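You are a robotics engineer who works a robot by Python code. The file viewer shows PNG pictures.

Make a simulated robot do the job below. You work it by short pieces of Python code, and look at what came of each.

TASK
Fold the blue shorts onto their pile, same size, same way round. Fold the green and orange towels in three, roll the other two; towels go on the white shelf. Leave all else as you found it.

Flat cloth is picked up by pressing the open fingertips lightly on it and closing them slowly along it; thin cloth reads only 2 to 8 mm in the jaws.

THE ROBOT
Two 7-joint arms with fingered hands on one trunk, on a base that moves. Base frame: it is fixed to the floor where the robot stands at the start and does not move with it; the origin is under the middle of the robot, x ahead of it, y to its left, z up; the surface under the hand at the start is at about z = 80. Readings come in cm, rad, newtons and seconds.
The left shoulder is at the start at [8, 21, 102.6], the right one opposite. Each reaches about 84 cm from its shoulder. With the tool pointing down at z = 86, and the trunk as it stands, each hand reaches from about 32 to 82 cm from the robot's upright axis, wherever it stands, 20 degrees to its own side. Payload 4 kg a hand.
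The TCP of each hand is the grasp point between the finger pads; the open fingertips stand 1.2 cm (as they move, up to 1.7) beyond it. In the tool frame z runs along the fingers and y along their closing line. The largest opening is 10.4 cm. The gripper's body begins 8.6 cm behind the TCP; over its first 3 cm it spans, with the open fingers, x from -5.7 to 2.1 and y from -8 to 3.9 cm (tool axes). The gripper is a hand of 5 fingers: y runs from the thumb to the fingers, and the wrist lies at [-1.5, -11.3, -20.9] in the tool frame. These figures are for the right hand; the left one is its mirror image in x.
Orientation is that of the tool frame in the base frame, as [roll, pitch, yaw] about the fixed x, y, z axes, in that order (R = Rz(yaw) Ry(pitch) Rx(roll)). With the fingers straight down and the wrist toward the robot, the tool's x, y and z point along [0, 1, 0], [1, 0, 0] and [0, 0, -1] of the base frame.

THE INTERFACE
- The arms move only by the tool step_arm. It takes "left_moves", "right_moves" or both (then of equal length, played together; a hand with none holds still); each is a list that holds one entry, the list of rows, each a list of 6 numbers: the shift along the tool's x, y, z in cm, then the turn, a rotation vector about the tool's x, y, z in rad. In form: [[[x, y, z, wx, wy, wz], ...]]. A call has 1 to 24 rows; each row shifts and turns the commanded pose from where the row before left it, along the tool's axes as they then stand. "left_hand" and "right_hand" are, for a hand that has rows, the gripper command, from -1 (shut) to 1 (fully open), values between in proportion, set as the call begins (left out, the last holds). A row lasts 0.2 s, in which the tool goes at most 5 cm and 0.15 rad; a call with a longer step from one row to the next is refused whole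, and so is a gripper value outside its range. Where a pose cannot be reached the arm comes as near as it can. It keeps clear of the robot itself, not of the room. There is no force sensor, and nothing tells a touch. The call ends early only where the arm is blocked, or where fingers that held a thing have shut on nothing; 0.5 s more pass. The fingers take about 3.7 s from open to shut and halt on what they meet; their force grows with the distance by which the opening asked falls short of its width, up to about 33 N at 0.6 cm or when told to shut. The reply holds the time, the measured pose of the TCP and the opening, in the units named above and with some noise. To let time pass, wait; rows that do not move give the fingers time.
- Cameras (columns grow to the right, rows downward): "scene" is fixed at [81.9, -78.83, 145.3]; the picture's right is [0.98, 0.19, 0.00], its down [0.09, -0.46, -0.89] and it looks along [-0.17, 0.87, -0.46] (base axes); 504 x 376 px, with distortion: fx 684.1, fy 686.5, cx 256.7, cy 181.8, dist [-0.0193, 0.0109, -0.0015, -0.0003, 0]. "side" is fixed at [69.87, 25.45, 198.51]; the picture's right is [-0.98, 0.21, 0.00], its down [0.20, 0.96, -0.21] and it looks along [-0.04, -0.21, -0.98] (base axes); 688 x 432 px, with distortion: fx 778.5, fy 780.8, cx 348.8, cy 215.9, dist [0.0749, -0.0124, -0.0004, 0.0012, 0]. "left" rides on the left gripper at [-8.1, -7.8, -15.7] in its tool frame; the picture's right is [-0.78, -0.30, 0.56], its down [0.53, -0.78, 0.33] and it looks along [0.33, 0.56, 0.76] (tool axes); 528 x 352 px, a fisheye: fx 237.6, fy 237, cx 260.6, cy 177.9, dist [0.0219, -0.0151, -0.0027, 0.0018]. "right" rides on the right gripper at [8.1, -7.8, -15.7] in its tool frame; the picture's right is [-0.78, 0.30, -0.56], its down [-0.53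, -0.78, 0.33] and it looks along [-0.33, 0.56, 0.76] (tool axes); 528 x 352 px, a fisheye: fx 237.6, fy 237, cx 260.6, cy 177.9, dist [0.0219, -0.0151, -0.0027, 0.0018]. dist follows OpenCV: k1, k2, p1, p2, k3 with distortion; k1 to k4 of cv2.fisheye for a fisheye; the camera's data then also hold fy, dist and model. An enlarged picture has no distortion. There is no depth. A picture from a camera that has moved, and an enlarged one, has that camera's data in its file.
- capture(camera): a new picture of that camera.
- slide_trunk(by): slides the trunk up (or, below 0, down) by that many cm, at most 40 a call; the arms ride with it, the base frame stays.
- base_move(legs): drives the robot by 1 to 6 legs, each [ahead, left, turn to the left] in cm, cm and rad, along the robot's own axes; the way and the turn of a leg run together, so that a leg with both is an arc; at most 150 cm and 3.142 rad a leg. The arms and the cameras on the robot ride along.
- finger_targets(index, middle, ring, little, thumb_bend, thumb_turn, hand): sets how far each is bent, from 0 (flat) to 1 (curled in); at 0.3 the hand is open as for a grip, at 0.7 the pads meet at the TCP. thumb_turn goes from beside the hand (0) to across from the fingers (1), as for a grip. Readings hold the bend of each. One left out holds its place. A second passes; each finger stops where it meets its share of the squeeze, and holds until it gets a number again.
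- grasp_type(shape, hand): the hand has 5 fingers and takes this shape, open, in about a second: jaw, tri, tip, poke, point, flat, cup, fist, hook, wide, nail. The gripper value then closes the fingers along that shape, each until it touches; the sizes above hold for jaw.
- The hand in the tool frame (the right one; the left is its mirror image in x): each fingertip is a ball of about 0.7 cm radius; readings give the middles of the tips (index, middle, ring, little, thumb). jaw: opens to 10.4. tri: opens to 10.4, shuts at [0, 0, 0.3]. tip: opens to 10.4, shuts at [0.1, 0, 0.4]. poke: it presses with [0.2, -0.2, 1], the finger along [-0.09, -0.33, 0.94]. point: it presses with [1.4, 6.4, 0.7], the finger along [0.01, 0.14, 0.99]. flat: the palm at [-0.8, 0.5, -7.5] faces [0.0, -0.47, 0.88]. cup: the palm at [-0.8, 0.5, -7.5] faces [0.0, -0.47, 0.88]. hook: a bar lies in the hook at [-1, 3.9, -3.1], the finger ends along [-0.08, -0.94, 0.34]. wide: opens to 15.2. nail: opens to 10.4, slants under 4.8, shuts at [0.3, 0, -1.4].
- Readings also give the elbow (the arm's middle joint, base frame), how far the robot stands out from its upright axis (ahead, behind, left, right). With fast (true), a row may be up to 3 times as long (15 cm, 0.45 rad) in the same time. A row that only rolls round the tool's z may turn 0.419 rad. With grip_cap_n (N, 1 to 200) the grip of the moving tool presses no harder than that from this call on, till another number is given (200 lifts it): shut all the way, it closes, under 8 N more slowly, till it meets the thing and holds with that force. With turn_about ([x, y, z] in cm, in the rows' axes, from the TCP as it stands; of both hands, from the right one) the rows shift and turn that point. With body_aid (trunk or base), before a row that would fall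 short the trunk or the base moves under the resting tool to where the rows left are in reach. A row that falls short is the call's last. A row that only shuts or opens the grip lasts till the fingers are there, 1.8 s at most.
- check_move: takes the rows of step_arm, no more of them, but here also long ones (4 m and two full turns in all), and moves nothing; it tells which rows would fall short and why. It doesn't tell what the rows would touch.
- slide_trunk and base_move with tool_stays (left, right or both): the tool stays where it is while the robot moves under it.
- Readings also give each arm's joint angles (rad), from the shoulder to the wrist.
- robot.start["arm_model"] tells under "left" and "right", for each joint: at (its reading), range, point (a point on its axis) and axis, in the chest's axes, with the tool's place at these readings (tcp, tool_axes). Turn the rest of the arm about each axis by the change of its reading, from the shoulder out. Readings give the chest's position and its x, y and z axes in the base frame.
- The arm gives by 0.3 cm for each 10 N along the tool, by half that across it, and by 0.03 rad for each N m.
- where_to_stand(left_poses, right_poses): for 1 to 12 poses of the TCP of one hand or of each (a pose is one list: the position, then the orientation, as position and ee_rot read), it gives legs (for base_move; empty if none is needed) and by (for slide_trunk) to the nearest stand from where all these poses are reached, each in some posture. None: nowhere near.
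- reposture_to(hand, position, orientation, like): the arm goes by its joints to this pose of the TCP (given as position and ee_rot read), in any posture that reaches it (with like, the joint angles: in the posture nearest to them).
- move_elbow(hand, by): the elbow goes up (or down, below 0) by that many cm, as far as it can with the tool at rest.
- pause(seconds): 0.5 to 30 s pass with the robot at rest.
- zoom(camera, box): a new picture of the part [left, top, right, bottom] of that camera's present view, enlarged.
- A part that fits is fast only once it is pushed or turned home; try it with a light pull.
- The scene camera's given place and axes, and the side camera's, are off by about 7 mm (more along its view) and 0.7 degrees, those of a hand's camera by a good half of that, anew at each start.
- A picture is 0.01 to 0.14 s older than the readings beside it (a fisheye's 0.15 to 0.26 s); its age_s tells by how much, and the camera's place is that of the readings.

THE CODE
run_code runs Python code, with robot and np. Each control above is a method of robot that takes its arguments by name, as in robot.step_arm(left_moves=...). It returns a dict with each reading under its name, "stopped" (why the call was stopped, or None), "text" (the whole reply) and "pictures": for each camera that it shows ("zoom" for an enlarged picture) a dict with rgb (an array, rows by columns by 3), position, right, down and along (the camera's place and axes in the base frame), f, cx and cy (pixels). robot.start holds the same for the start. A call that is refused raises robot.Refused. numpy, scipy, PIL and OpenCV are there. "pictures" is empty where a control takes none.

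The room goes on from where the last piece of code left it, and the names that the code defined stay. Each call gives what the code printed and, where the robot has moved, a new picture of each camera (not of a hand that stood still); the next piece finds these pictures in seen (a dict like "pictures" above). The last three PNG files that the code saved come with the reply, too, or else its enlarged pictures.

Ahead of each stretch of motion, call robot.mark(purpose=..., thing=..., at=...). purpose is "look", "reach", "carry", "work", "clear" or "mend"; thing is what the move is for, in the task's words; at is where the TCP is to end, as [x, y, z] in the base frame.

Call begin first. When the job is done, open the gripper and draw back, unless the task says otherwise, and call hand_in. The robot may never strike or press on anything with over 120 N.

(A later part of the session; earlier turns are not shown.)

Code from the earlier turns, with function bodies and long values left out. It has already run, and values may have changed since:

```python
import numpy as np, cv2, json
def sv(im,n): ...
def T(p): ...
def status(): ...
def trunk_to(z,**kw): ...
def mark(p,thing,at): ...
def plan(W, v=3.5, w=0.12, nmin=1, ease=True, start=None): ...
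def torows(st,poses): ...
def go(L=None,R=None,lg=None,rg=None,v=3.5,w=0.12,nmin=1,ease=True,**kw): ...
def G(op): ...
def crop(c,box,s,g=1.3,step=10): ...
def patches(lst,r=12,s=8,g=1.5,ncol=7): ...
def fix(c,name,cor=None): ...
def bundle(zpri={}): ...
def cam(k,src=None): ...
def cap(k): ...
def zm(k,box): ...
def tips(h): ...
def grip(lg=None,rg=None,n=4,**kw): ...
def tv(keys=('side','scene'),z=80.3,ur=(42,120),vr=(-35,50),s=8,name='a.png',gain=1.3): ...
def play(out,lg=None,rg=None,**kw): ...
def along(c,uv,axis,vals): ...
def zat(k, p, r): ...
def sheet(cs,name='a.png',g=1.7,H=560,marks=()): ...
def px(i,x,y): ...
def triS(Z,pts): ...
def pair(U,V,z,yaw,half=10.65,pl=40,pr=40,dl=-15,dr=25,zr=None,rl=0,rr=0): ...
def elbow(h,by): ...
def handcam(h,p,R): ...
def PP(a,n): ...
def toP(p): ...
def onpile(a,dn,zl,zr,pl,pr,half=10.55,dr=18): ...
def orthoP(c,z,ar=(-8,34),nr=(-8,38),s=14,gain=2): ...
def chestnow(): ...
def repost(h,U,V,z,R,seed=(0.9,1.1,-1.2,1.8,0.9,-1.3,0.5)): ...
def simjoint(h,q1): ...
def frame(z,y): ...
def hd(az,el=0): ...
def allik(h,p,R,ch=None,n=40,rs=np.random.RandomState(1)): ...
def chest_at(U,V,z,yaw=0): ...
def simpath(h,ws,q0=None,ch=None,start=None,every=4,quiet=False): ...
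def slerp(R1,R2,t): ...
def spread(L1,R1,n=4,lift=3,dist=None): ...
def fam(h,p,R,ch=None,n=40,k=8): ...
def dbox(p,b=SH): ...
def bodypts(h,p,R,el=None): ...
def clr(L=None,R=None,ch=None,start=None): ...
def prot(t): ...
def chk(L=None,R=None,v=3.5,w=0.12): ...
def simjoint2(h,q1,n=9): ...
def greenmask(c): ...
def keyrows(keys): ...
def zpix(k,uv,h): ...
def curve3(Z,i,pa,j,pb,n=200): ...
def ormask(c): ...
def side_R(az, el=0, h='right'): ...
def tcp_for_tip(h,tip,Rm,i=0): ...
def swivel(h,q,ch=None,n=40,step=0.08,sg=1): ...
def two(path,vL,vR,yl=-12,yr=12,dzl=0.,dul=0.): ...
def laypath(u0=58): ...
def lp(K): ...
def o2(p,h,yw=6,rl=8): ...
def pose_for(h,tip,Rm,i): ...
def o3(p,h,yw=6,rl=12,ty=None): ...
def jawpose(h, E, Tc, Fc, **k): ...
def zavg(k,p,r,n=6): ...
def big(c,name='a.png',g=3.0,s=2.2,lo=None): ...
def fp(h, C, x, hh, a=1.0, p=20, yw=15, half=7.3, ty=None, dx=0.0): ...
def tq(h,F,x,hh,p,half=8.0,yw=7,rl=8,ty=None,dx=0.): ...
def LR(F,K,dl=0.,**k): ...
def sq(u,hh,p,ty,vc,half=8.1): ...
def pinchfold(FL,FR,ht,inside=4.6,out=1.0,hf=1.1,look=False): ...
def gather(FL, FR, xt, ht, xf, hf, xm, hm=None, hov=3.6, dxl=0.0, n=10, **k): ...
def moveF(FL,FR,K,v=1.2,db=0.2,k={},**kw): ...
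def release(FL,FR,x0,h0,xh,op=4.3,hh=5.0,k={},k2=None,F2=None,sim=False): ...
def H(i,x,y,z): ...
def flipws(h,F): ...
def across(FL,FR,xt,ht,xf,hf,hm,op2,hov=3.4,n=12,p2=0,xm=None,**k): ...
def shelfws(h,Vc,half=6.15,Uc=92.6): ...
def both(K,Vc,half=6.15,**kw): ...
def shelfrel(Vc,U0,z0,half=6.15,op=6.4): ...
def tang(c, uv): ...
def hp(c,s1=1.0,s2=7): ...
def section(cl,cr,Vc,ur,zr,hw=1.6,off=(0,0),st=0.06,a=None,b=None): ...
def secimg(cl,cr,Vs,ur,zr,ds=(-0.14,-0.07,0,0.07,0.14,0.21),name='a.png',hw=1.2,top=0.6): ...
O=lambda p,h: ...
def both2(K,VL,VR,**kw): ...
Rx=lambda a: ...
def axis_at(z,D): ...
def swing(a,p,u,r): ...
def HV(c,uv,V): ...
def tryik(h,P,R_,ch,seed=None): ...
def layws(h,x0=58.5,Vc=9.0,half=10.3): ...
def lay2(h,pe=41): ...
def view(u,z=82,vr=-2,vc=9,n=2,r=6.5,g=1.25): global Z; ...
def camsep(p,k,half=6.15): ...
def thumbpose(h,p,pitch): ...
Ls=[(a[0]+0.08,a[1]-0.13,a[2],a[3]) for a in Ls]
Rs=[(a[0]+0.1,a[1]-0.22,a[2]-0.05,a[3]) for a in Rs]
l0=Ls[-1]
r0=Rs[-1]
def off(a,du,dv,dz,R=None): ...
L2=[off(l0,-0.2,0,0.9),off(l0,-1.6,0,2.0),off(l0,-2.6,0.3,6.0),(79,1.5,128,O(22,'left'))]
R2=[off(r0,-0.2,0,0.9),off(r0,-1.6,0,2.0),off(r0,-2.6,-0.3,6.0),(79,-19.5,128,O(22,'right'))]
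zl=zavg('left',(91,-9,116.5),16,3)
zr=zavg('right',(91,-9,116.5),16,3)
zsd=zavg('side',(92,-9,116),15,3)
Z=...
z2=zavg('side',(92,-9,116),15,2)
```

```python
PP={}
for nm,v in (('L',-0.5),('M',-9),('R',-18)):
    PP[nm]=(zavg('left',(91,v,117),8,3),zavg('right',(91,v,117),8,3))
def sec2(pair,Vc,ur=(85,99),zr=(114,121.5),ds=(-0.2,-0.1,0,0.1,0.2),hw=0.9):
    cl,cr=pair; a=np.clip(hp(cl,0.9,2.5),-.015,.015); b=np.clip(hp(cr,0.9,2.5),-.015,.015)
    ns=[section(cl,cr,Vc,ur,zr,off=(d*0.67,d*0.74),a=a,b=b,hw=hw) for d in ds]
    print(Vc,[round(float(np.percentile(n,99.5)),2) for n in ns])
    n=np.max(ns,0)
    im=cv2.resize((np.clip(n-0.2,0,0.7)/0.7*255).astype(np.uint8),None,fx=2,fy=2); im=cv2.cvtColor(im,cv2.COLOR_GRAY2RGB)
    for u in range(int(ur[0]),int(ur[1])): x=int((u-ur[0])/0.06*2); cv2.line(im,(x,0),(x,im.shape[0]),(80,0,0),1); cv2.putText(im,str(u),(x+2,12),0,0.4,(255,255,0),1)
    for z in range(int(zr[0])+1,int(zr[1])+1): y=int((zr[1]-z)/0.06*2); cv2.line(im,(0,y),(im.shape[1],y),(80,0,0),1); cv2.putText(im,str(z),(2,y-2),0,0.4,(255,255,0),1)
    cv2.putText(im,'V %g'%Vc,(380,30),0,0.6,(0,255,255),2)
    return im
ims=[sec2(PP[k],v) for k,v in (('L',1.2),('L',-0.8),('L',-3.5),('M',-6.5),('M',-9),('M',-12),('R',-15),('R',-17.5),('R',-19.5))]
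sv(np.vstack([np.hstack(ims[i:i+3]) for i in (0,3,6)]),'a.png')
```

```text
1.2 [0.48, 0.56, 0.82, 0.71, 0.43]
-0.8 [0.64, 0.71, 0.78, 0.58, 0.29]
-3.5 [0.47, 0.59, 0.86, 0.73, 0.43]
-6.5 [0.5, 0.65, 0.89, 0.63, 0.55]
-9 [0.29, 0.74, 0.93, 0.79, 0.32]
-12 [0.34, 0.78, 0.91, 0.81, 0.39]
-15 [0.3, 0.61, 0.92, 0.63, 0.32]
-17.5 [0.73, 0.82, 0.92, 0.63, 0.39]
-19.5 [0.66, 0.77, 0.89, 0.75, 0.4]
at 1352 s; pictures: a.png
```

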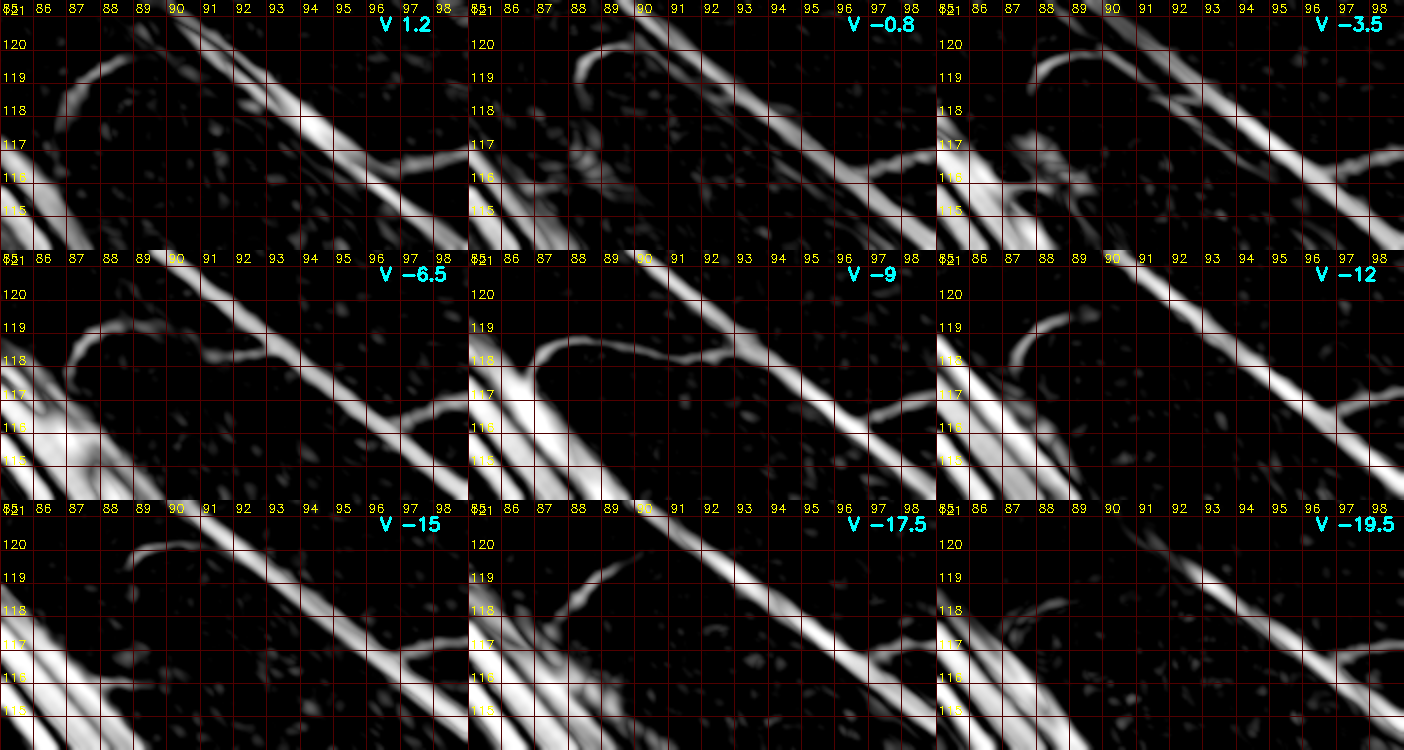

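```python
ks=dict(yw=6,rl=12,ty=0); ZS=34.8
EL=(90.2,0.55); ER=(90.7,-18.2)
def jp(h,E,xt,ht,xf,hf): return jawpose(h,E,(xt,ht+ZS),(xf,hf+ZS),**ks)[0]
Ls=[jp('left',EL,-3.3,8.3,0.3,8.7),jp('left',EL,-1.8,5.8,1.8,6.0)]
Rs=[jp('right',ER,-3.3,8.3,0.3,8.7),jp('right',ER,-1.8,5.8,1.8,6.0)]
mark('mend','white towel',(90.7,-18.2,117.3))
if chk(L=Ls,R=Rs) and clr(L=Ls,R=Rs)>2: go(L=Ls,R=Rs,v=1.3,w=0.06,nmin=14,lg=G(2.35),rg=G(2.35))
status(); print(tips('left').round(1)); print(tips('right').round(1)); view(91,118,vr=-19,vc=-9)
```

```text
6 rows; every row is in reach
left shelf clr [16.  14.8 13.2 11.4  9.4  8. ] min 8.0 | table clr min 29.2
right shelf clr [16.  14.8 13.2 11.4  9.4  8. ] min 8.0 | table clr min 29.0
t=1355.2 base U,V=31.6,-8.2 yaw 0.3 chest z 140.9
left T [ 90.11   0.73 121.08] cmd-err [-0.08  0.12  0.09] rot err 0.002 open 2.38 q [-0.27  0.76  0.19  1.62  0.04 -1.66  0.08] elbow [ 58.   7. 118.]
right T [ 90.6  -18.11 121.11] cmd-err [-0.09  0.16  0.12] rot err 0.010 open 2.46 q [-0.13  0.76  0.03  1.61  0.14 -1.65  0.13] elbow [ 59. -27. 118.]
[[ 91.9  -0.1 120.9]
 [ 92.1   1.6 120.5]
 [ 92.3   3.3 120.6]
 [ 92.7   4.8 121.4]
 [ 88.2   0.8 120.7]]
[[ 92.3 -17.3 121. ]
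 [ 92.6 -19.  120.6]
 [ 92.9 -20.7 120.6]
 [ 93.1 -22.2 121.6]
 [ 88.8 -18.2 120.8]]
at 1355 s; pictures: scene, right, left, side, a.png
```

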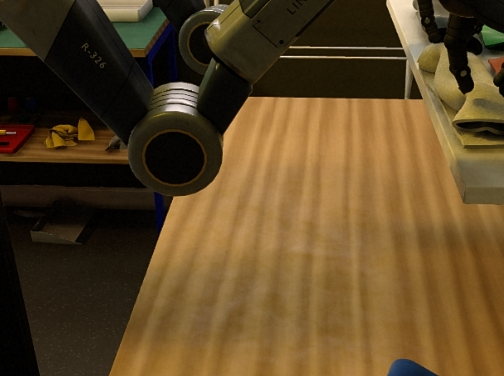

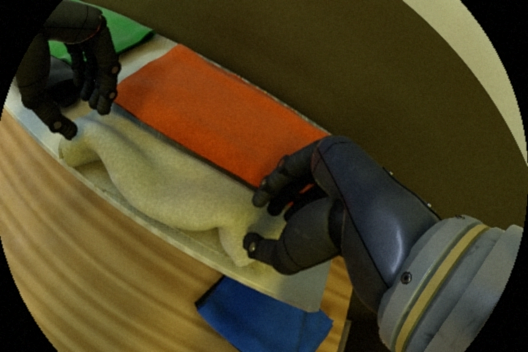

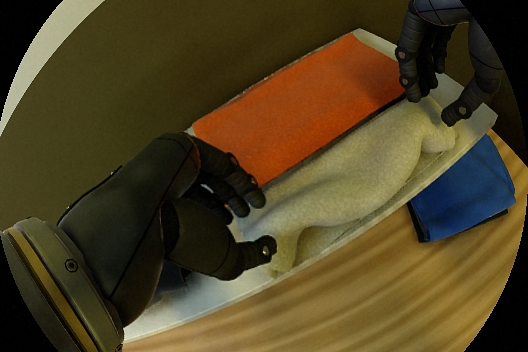

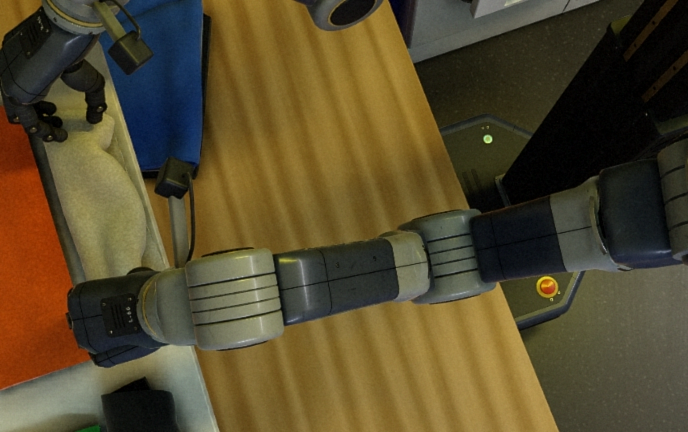

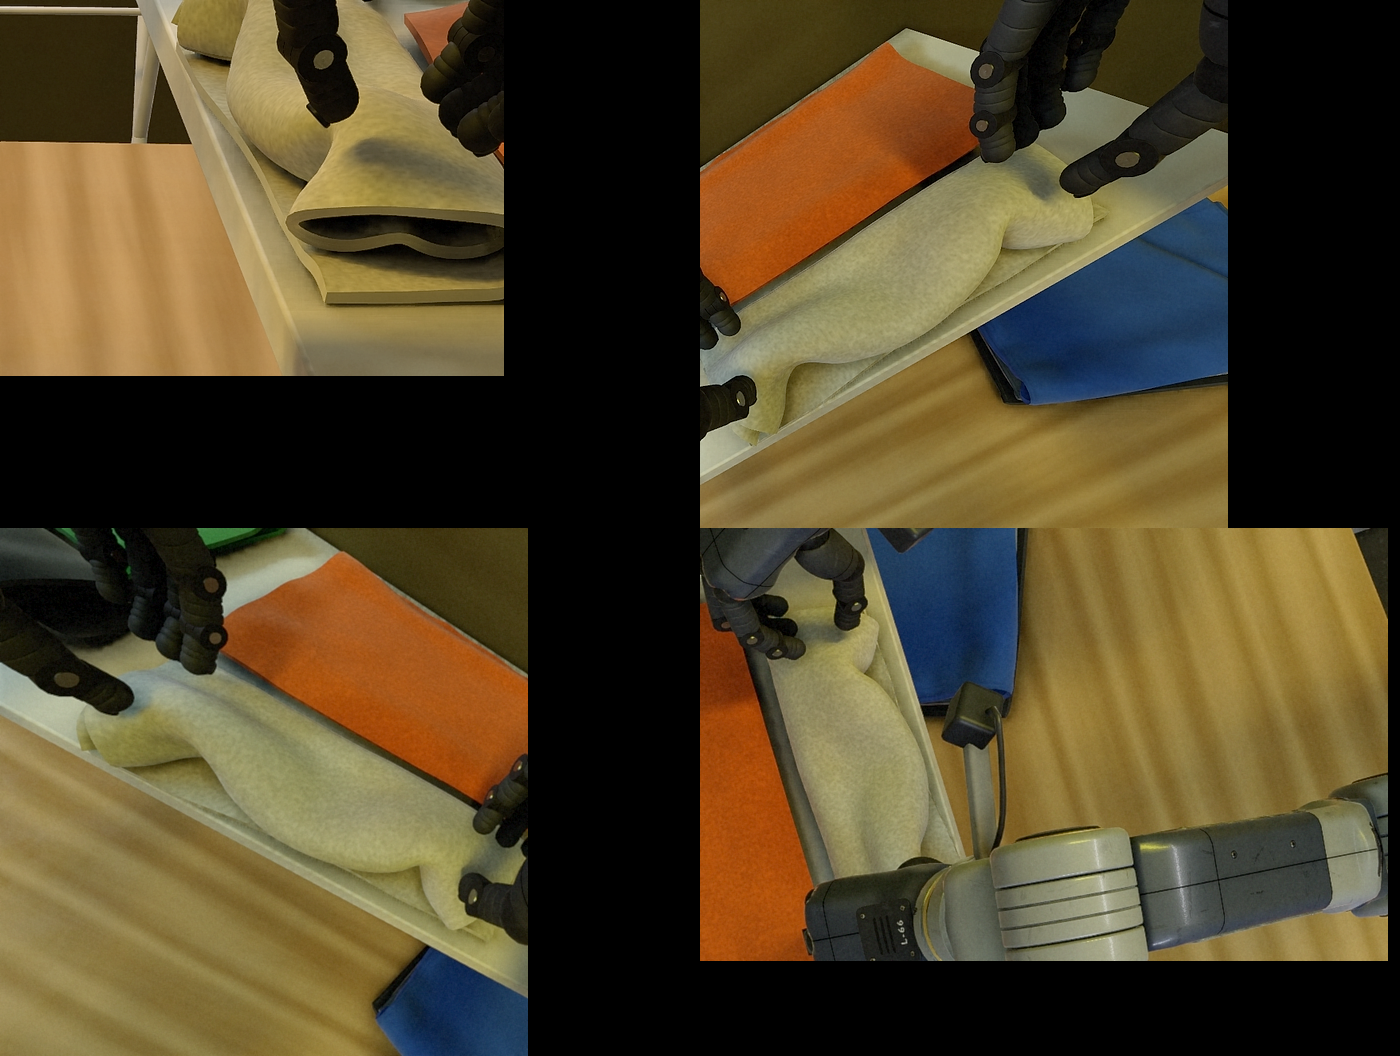

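```python
EL=(90.4,0.4); ER=(90.8,-18.0)
Ls=[jp('left',EL,-1.8,2.2,1.8,2.35)]; Rs=[jp('right',ER,-1.8,2.0,1.8,2.15)]
if chk(L=Ls,R=Rs) and clr(L=Ls,R=Rs)>2: go(L=Ls,R=Rs,v=0.8)
status(); print(tips('left').round(1)); print(tips('right').round(1)); view(91,117,vr=-19,vc=-9)
```

```text
3 rows; every row is in reach
left shelf clr [6.7 5.5 4.3] min 4.3 | table clr min 31.1
right shelf clr [6.7 5.4 4.1] min 4.1 | table clr min 30.9
t=1357.1 base U,V=31.6,-8.2 yaw 0.3 chest z 140.9
left T [ 90.27   0.6  117.78] cmd-err [-0.12  0.14  0.41] rot err 0.009 open 2.44 q [-0.27  0.7   0.2   1.59  0.06 -1.57  0.06] elbow [ 57.   8. 117.]
right T [ 90.65 -17.87 117.53] cmd-err [-0.14  0.19  0.36] rot err 0.008 open 2.27 q [-0.13  0.69  0.03  1.58  0.14 -1.56  0.12] elbow [ 57. -27. 116.]
[[ 92.   -0.3 117.5]
 [ 92.3   1.4 117.2]
 [ 92.5   3.2 117.3]
 [ 92.8   4.7 118.1]
 [ 88.3   0.7 117.5]]
[[ 92.4 -17.1 117.4]
 [ 92.6 -18.6 117.1]
 [ 92.9 -20.4 117. ]
 [ 93.1 -22.  118. ]
 [ 88.7 -18.  117.2]]
at 1357 s; pictures: scene, right, left, side, a.png
```

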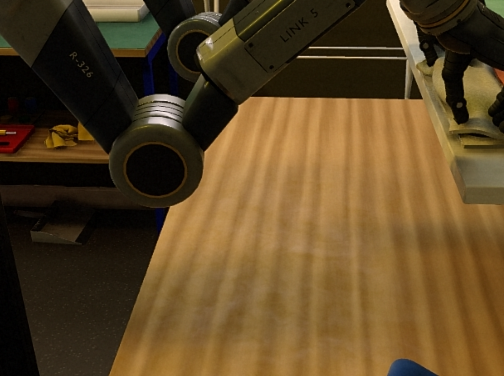

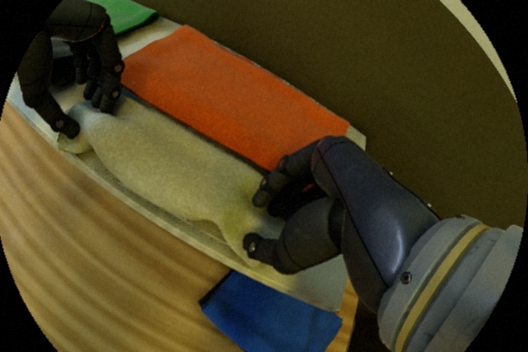

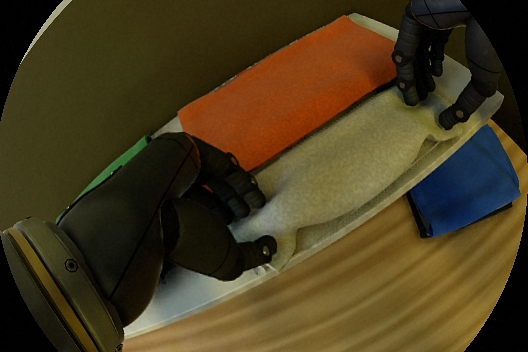

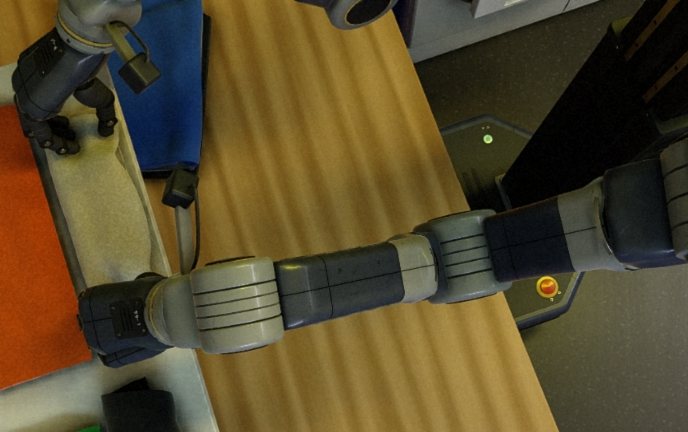

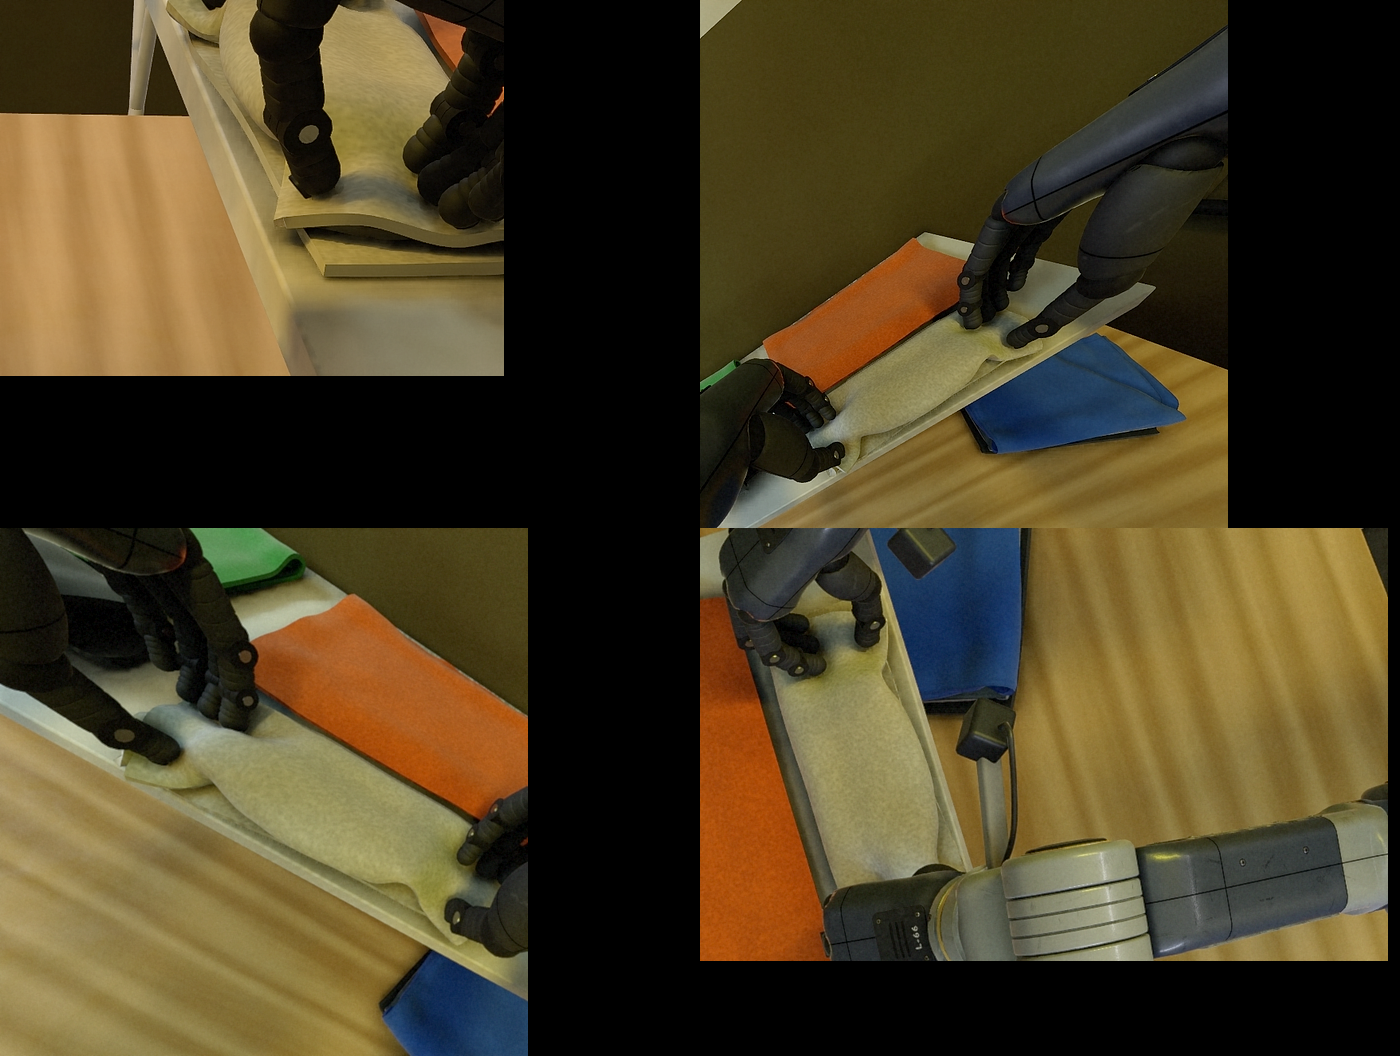

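```python
Ls=[jp('left',EL,-1.8,2.8,1.8,2.95)]; Rs=[jp('right',ER,-1.8,2.45,1.8,2.6)]
go(L=Ls,R=Rs,v=0.5,nmin=2,ease=False,lg=-1,rg=-1,grip_cap_n=20)
grip(lg=-1,rg=-1,n=3,grip_cap_n=20)
status(); print(tips('left').round(1)); print(tips('right').round(1)); view(91,117,vr=-19,vc=-9)
```

```text
t=1359.3 base U,V=31.6,-8.2 yaw 0.3 chest z 140.9
left T [ 90.31   0.62 118.2 ] cmd-err [-0.08  0.15  0.23] rot err 0.009 open 0.0 q [-0.27  0.7   0.19  1.59  0.06 -1.59  0.06] elbow [ 57.   8. 117.]
right T [ 90.68 -17.79 117.87] cmd-err [-0.11  0.27  0.25] rot err 0.005 open 0.0 q [-0.13  0.7   0.03  1.58  0.14 -1.57  0.13] elbow [ 57. -27. 117.]
[[ 90.5  -0.1 118. ]
 [ 90.5   1.7 117.6]
 [ 90.7   3.3 117.6]
 [ 90.8   5.1 118.5]
 [ 88.9   0.6 117.8]]
[[ 91.1 -17.1 117.5]
 [ 91.4 -18.7 117.3]
 [ 90.9 -20.5 117.3]
 [ 91.2 -22.2 118.1]
 [ 89.8 -17.9 117.3]]
at 1359 s; pictures: scene, right, left, side, a.png
```

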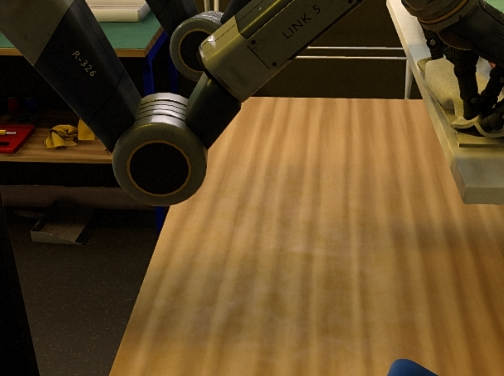

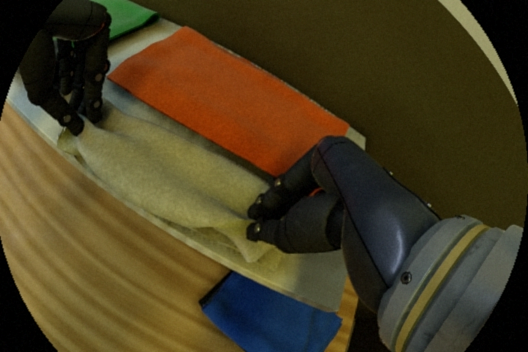

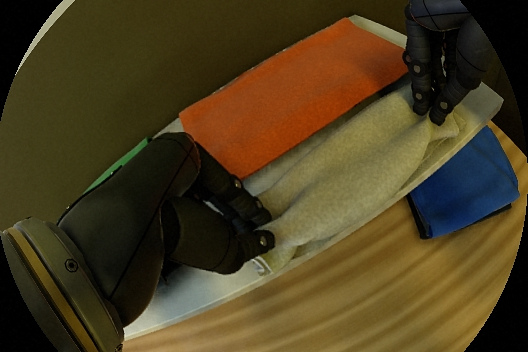

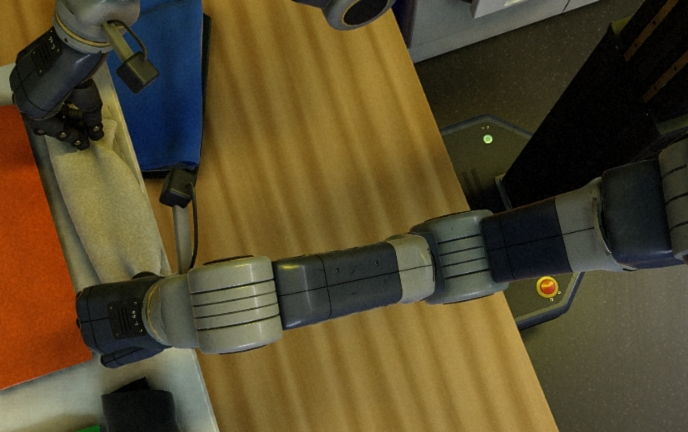

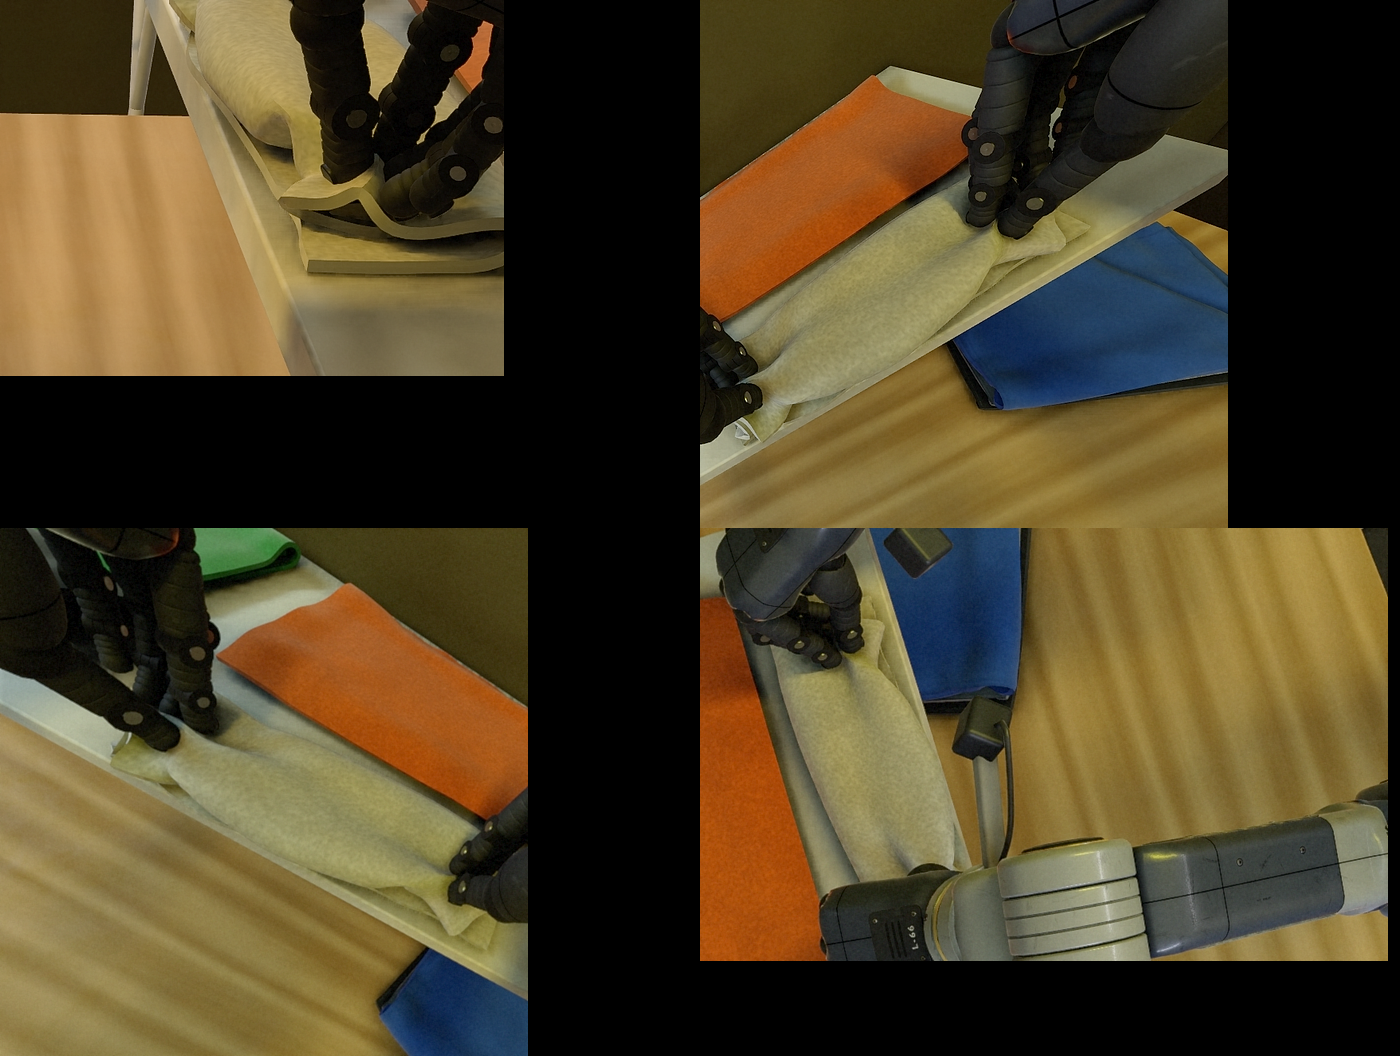

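```python
def mv(K,v=0.6,w=0.06,**kw):
    # K: (du, z, pitch, spread)
    Ls=[(EL[0]+du,EL[1]+sp,z,o3(p,'left',**ks)) for du,z,p,sp in K]; Rs=[(ER[0]+du,ER[1]-sp,z-0.1,o3(p,'right',**ks)) for du,z,p,sp in K]
    if chk(L=Ls,R=Rs) and clr(L=Ls,R=Rs)>2: return go(L=Ls,R=Rs,v=v,w=w,**kw)
mv([(0.4,119.0,4,0.2),(1.8,120.3,8,0.4)])
status(); view(91.5,118,vr=-19,vc=-9)
```

```text
3 rows; every row is in reach
left shelf clr [5.8 6.7 7.5] min 5.8 | table clr min 31.6
right shelf clr [5.7 6.7 7.4] min 5.7 | table clr min 31.4
t=1361.0 base U,V=31.6,-8.2 yaw 0.3 chest z 140.9
left T [ 92.16   0.86 120.39] cmd-err [-0.04  0.06  0.09] rot err 0.004 open 0.0 q [-0.27  0.73  0.19  1.6   0.05 -1.52  0.07] elbow [ 57.   8. 117.]
right T [ 92.51 -18.13 120.3 ] cmd-err [-0.09  0.27  0.1 ] rot err 0.001 open 0.0 q [-0.13  0.72  0.03  1.59  0.13 -1.52  0.13] elbow [ 58. -27. 117.]
at 1361 s; pictures: scene, right, left, side, a.png
```

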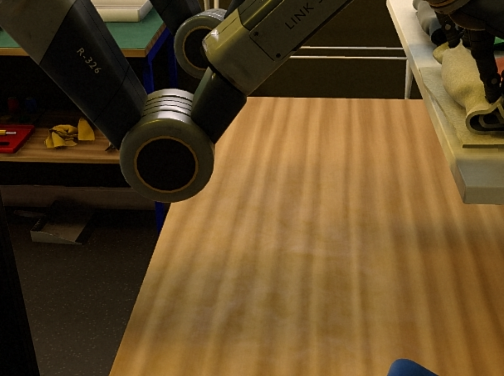

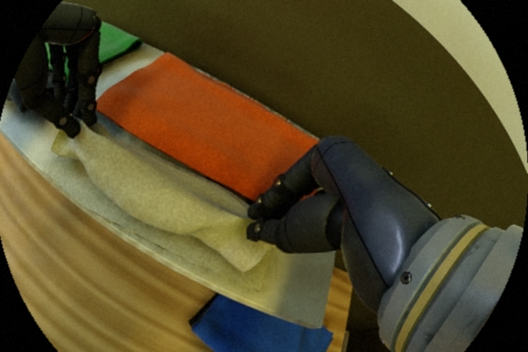

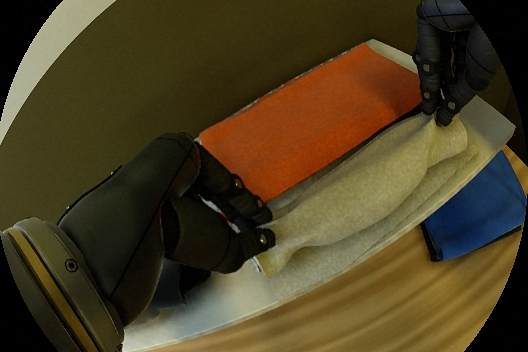

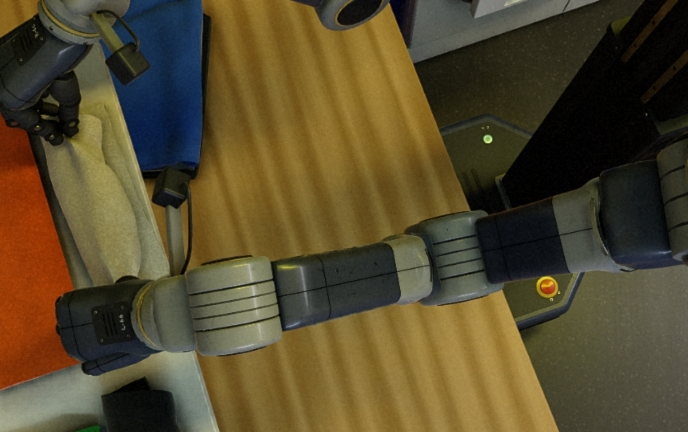

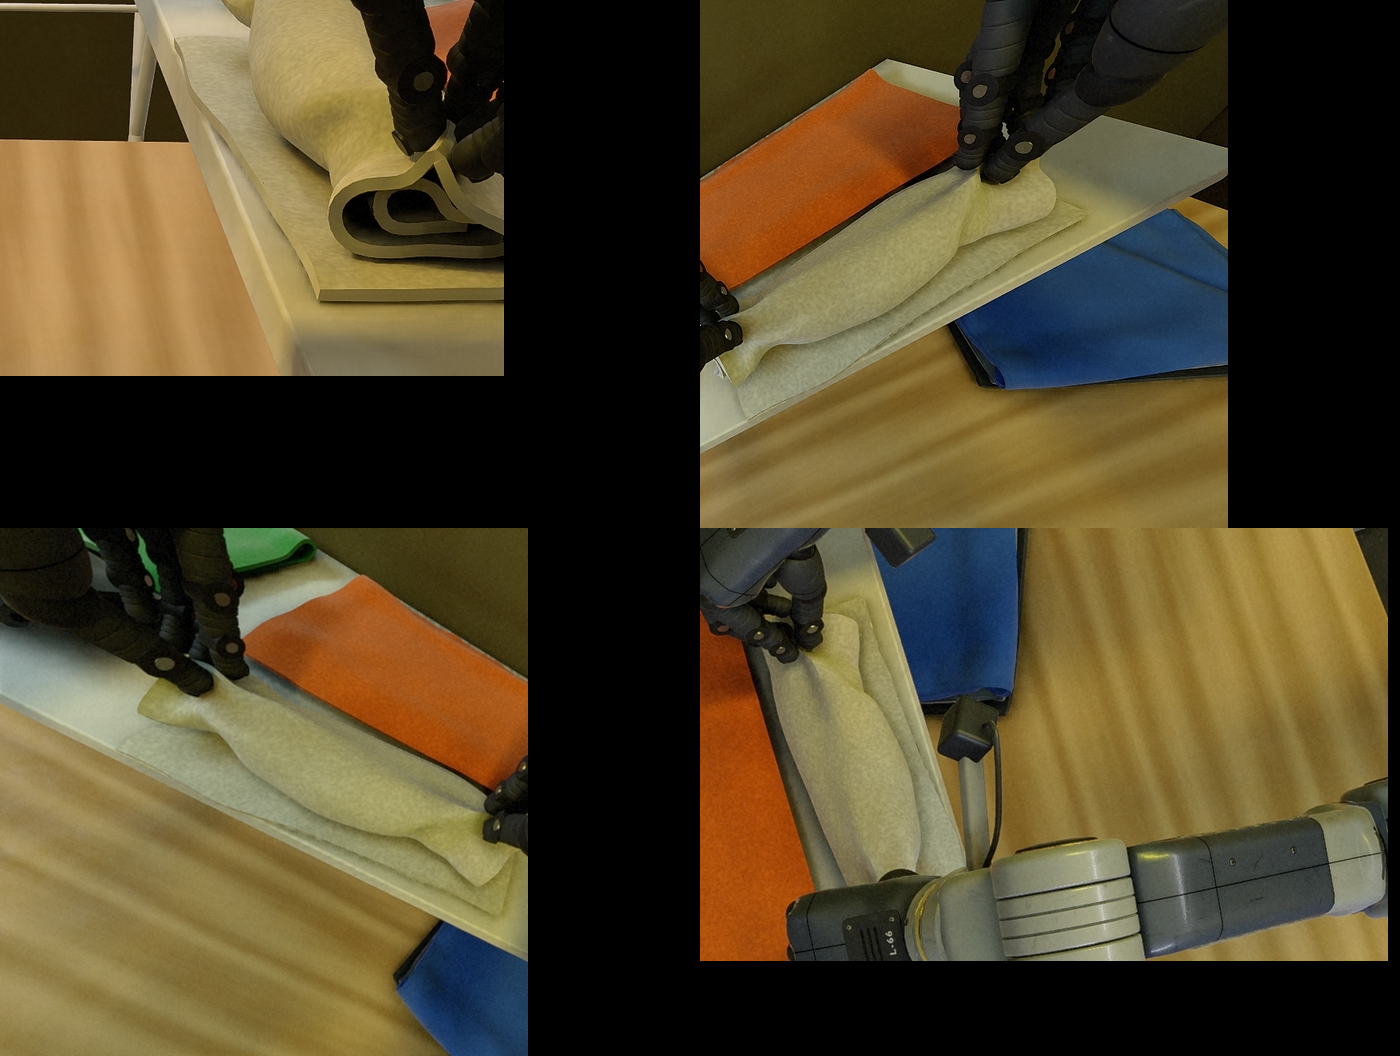

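```python
mv([(2.5,121.6,13,0.55),(3.6,121.9,18,0.6)])
status(); view(92.5,118,vr=-19,vc=-9)
```

```text
3 rows; every row is in reach
left shelf clr [8.7 9.2 9. ] min 8.7 | table clr min 30.7
right shelf clr [8.6 9.1 8.9] min 8.6 | table clr min 30.6
t=1362.8 base U,V=31.6,-8.2 yaw 0.3 chest z 140.9
left T [ 93.98   1.02 121.95] cmd-err [-0.02  0.02  0.05] rot err 0.004 open 0.0 q [-0.28  0.67  0.19  1.65  0.04 -1.34  0.08] elbow [ 56.   8. 116.]
right T [ 94.25 -18.24 121.92] cmd-err [-0.15  0.36  0.12] rot err 0.007 open 0.0 q [-0.13  0.66  0.03  1.65  0.11 -1.34  0.13] elbow [ 57. -27. 116.]
at 1363 s; pictures: scene, right, left, side, a.png
```

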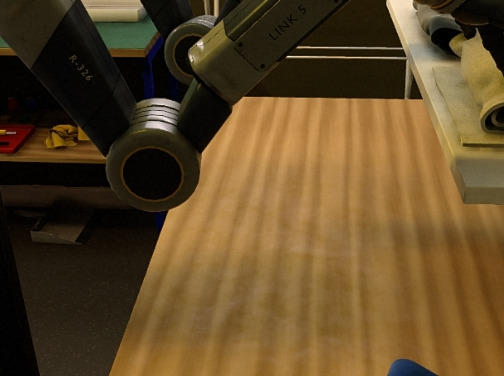

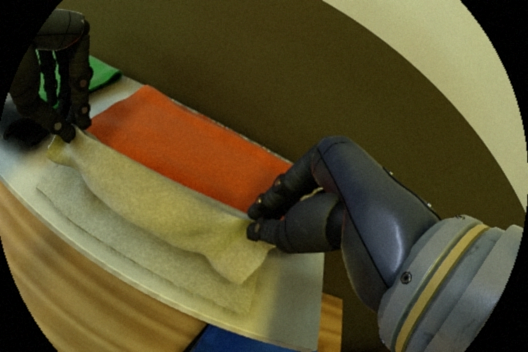

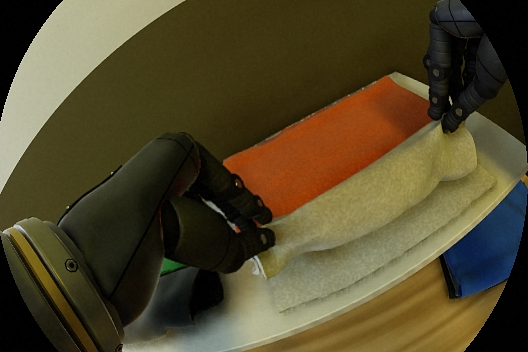

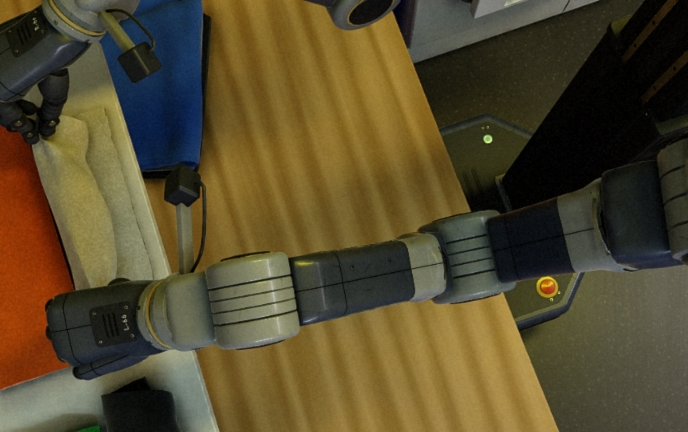

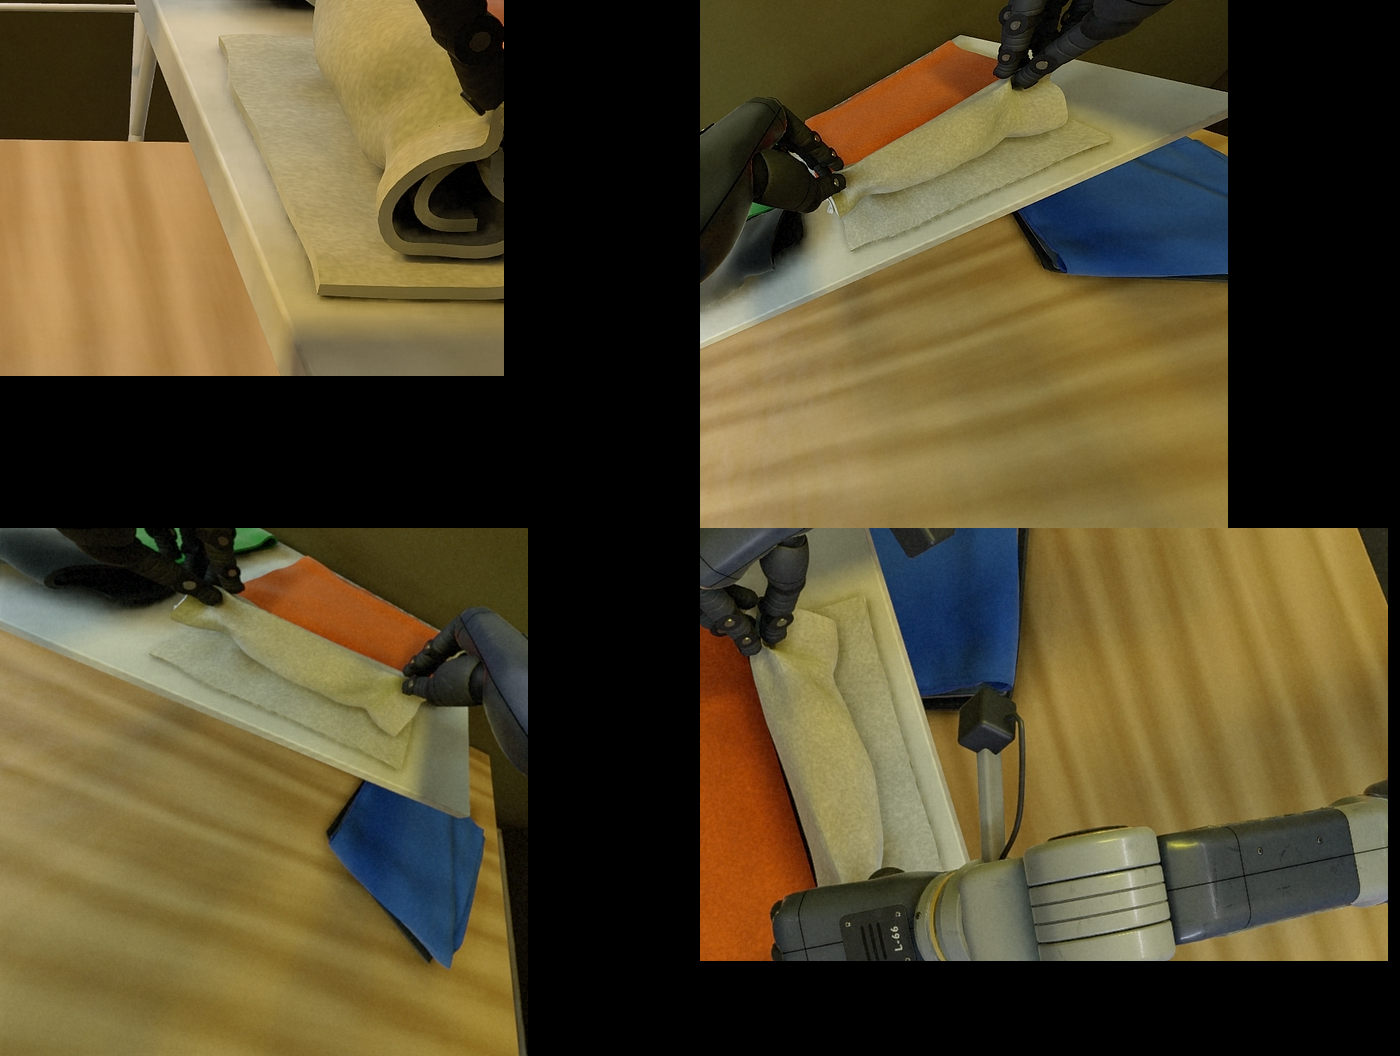

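```python
zl=zavg('left',(92,-9,117),15,2); zr=zavg('right',(92,-9,117),15,2); zsd=zavg('side',(92,-9,116),15,2)
tv([zl,zr,zsd,zsd],z=115.2,ur=(82,102),vr=(-26,8),s=20,gain=1.3,name='b.png')
Z=[zavg('scene',(91,-19,118),5,3),zavg('side',(94,-10,117),8,2),zavg('right',(93,1,119),6,2),zavg('left',(93,-18,119),6,2)]; sheet(Z,g=1.3)
```

```text
at 1363 s; pictures: b.png, a.png
```

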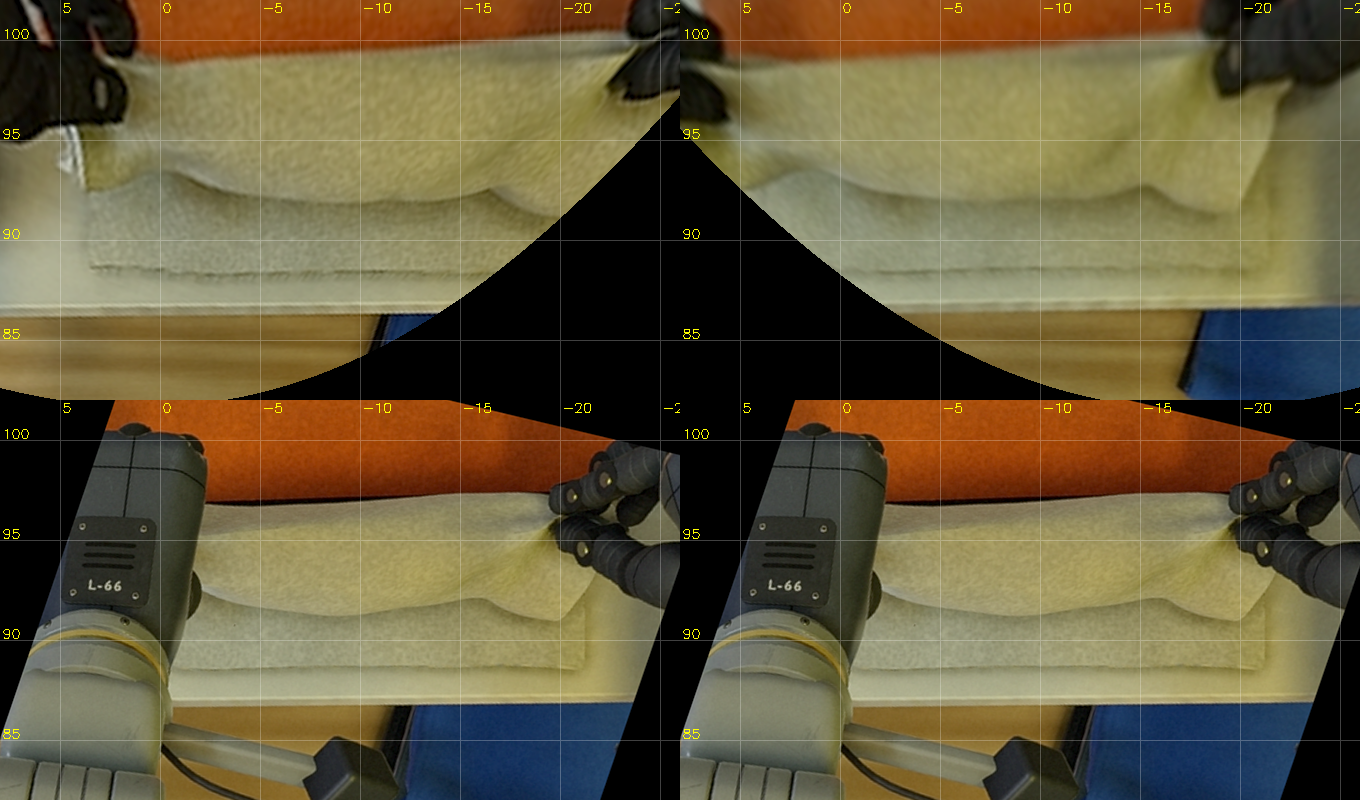

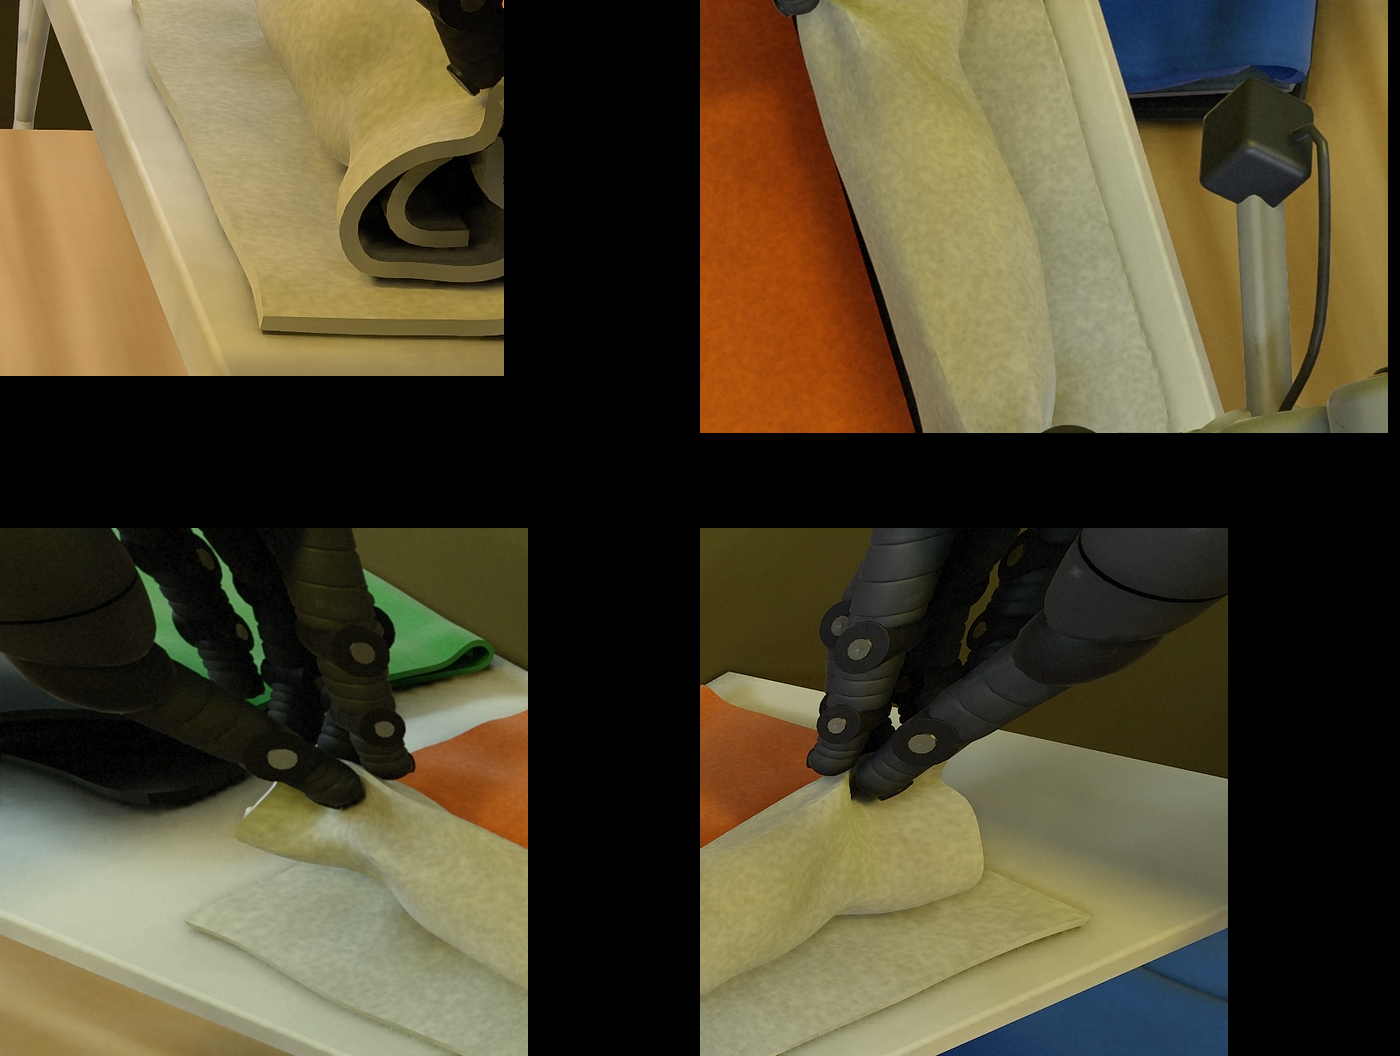

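```python
mv([(3.1,120.8,22,0.6),(1.3,119.9,31,0.6),(-0.6,118.8,39,0.6)],v=0.8,w=0.07)
status(); view(92,117.5,vr=-19,vc=-9)
```

```text
5 rows; every row is in reach
left shelf clr [8.  6.8 5.9 5.2 5. ] min 5.0 | table clr min 25.7
right shelf clr [7.9 6.7 5.7 4.9 4.7] min 4.7 | table clr min 25.6
t=1365.2 base U,V=31.6,-8.2 yaw 0.3 chest z 140.9
left T [ 89.75   0.99 118.95] cmd-err [-0.05 -0.01  0.15] rot err 0.006 open 0.0 q [-0.38  0.19  0.19  1.89 -0.06 -0.74  0.24] elbow [ 43.  11. 111.]
right T [ 90.09 -18.24 118.8 ] cmd-err [-0.11  0.36  0.1 ] rot err 0.004 open 0.0 q [-0.2   0.2   0.02  1.88 -0.03 -0.74  0.24] elbow [ 43. -28. 111.]
at 1365 s; pictures: scene, right, left, side, a.png
```

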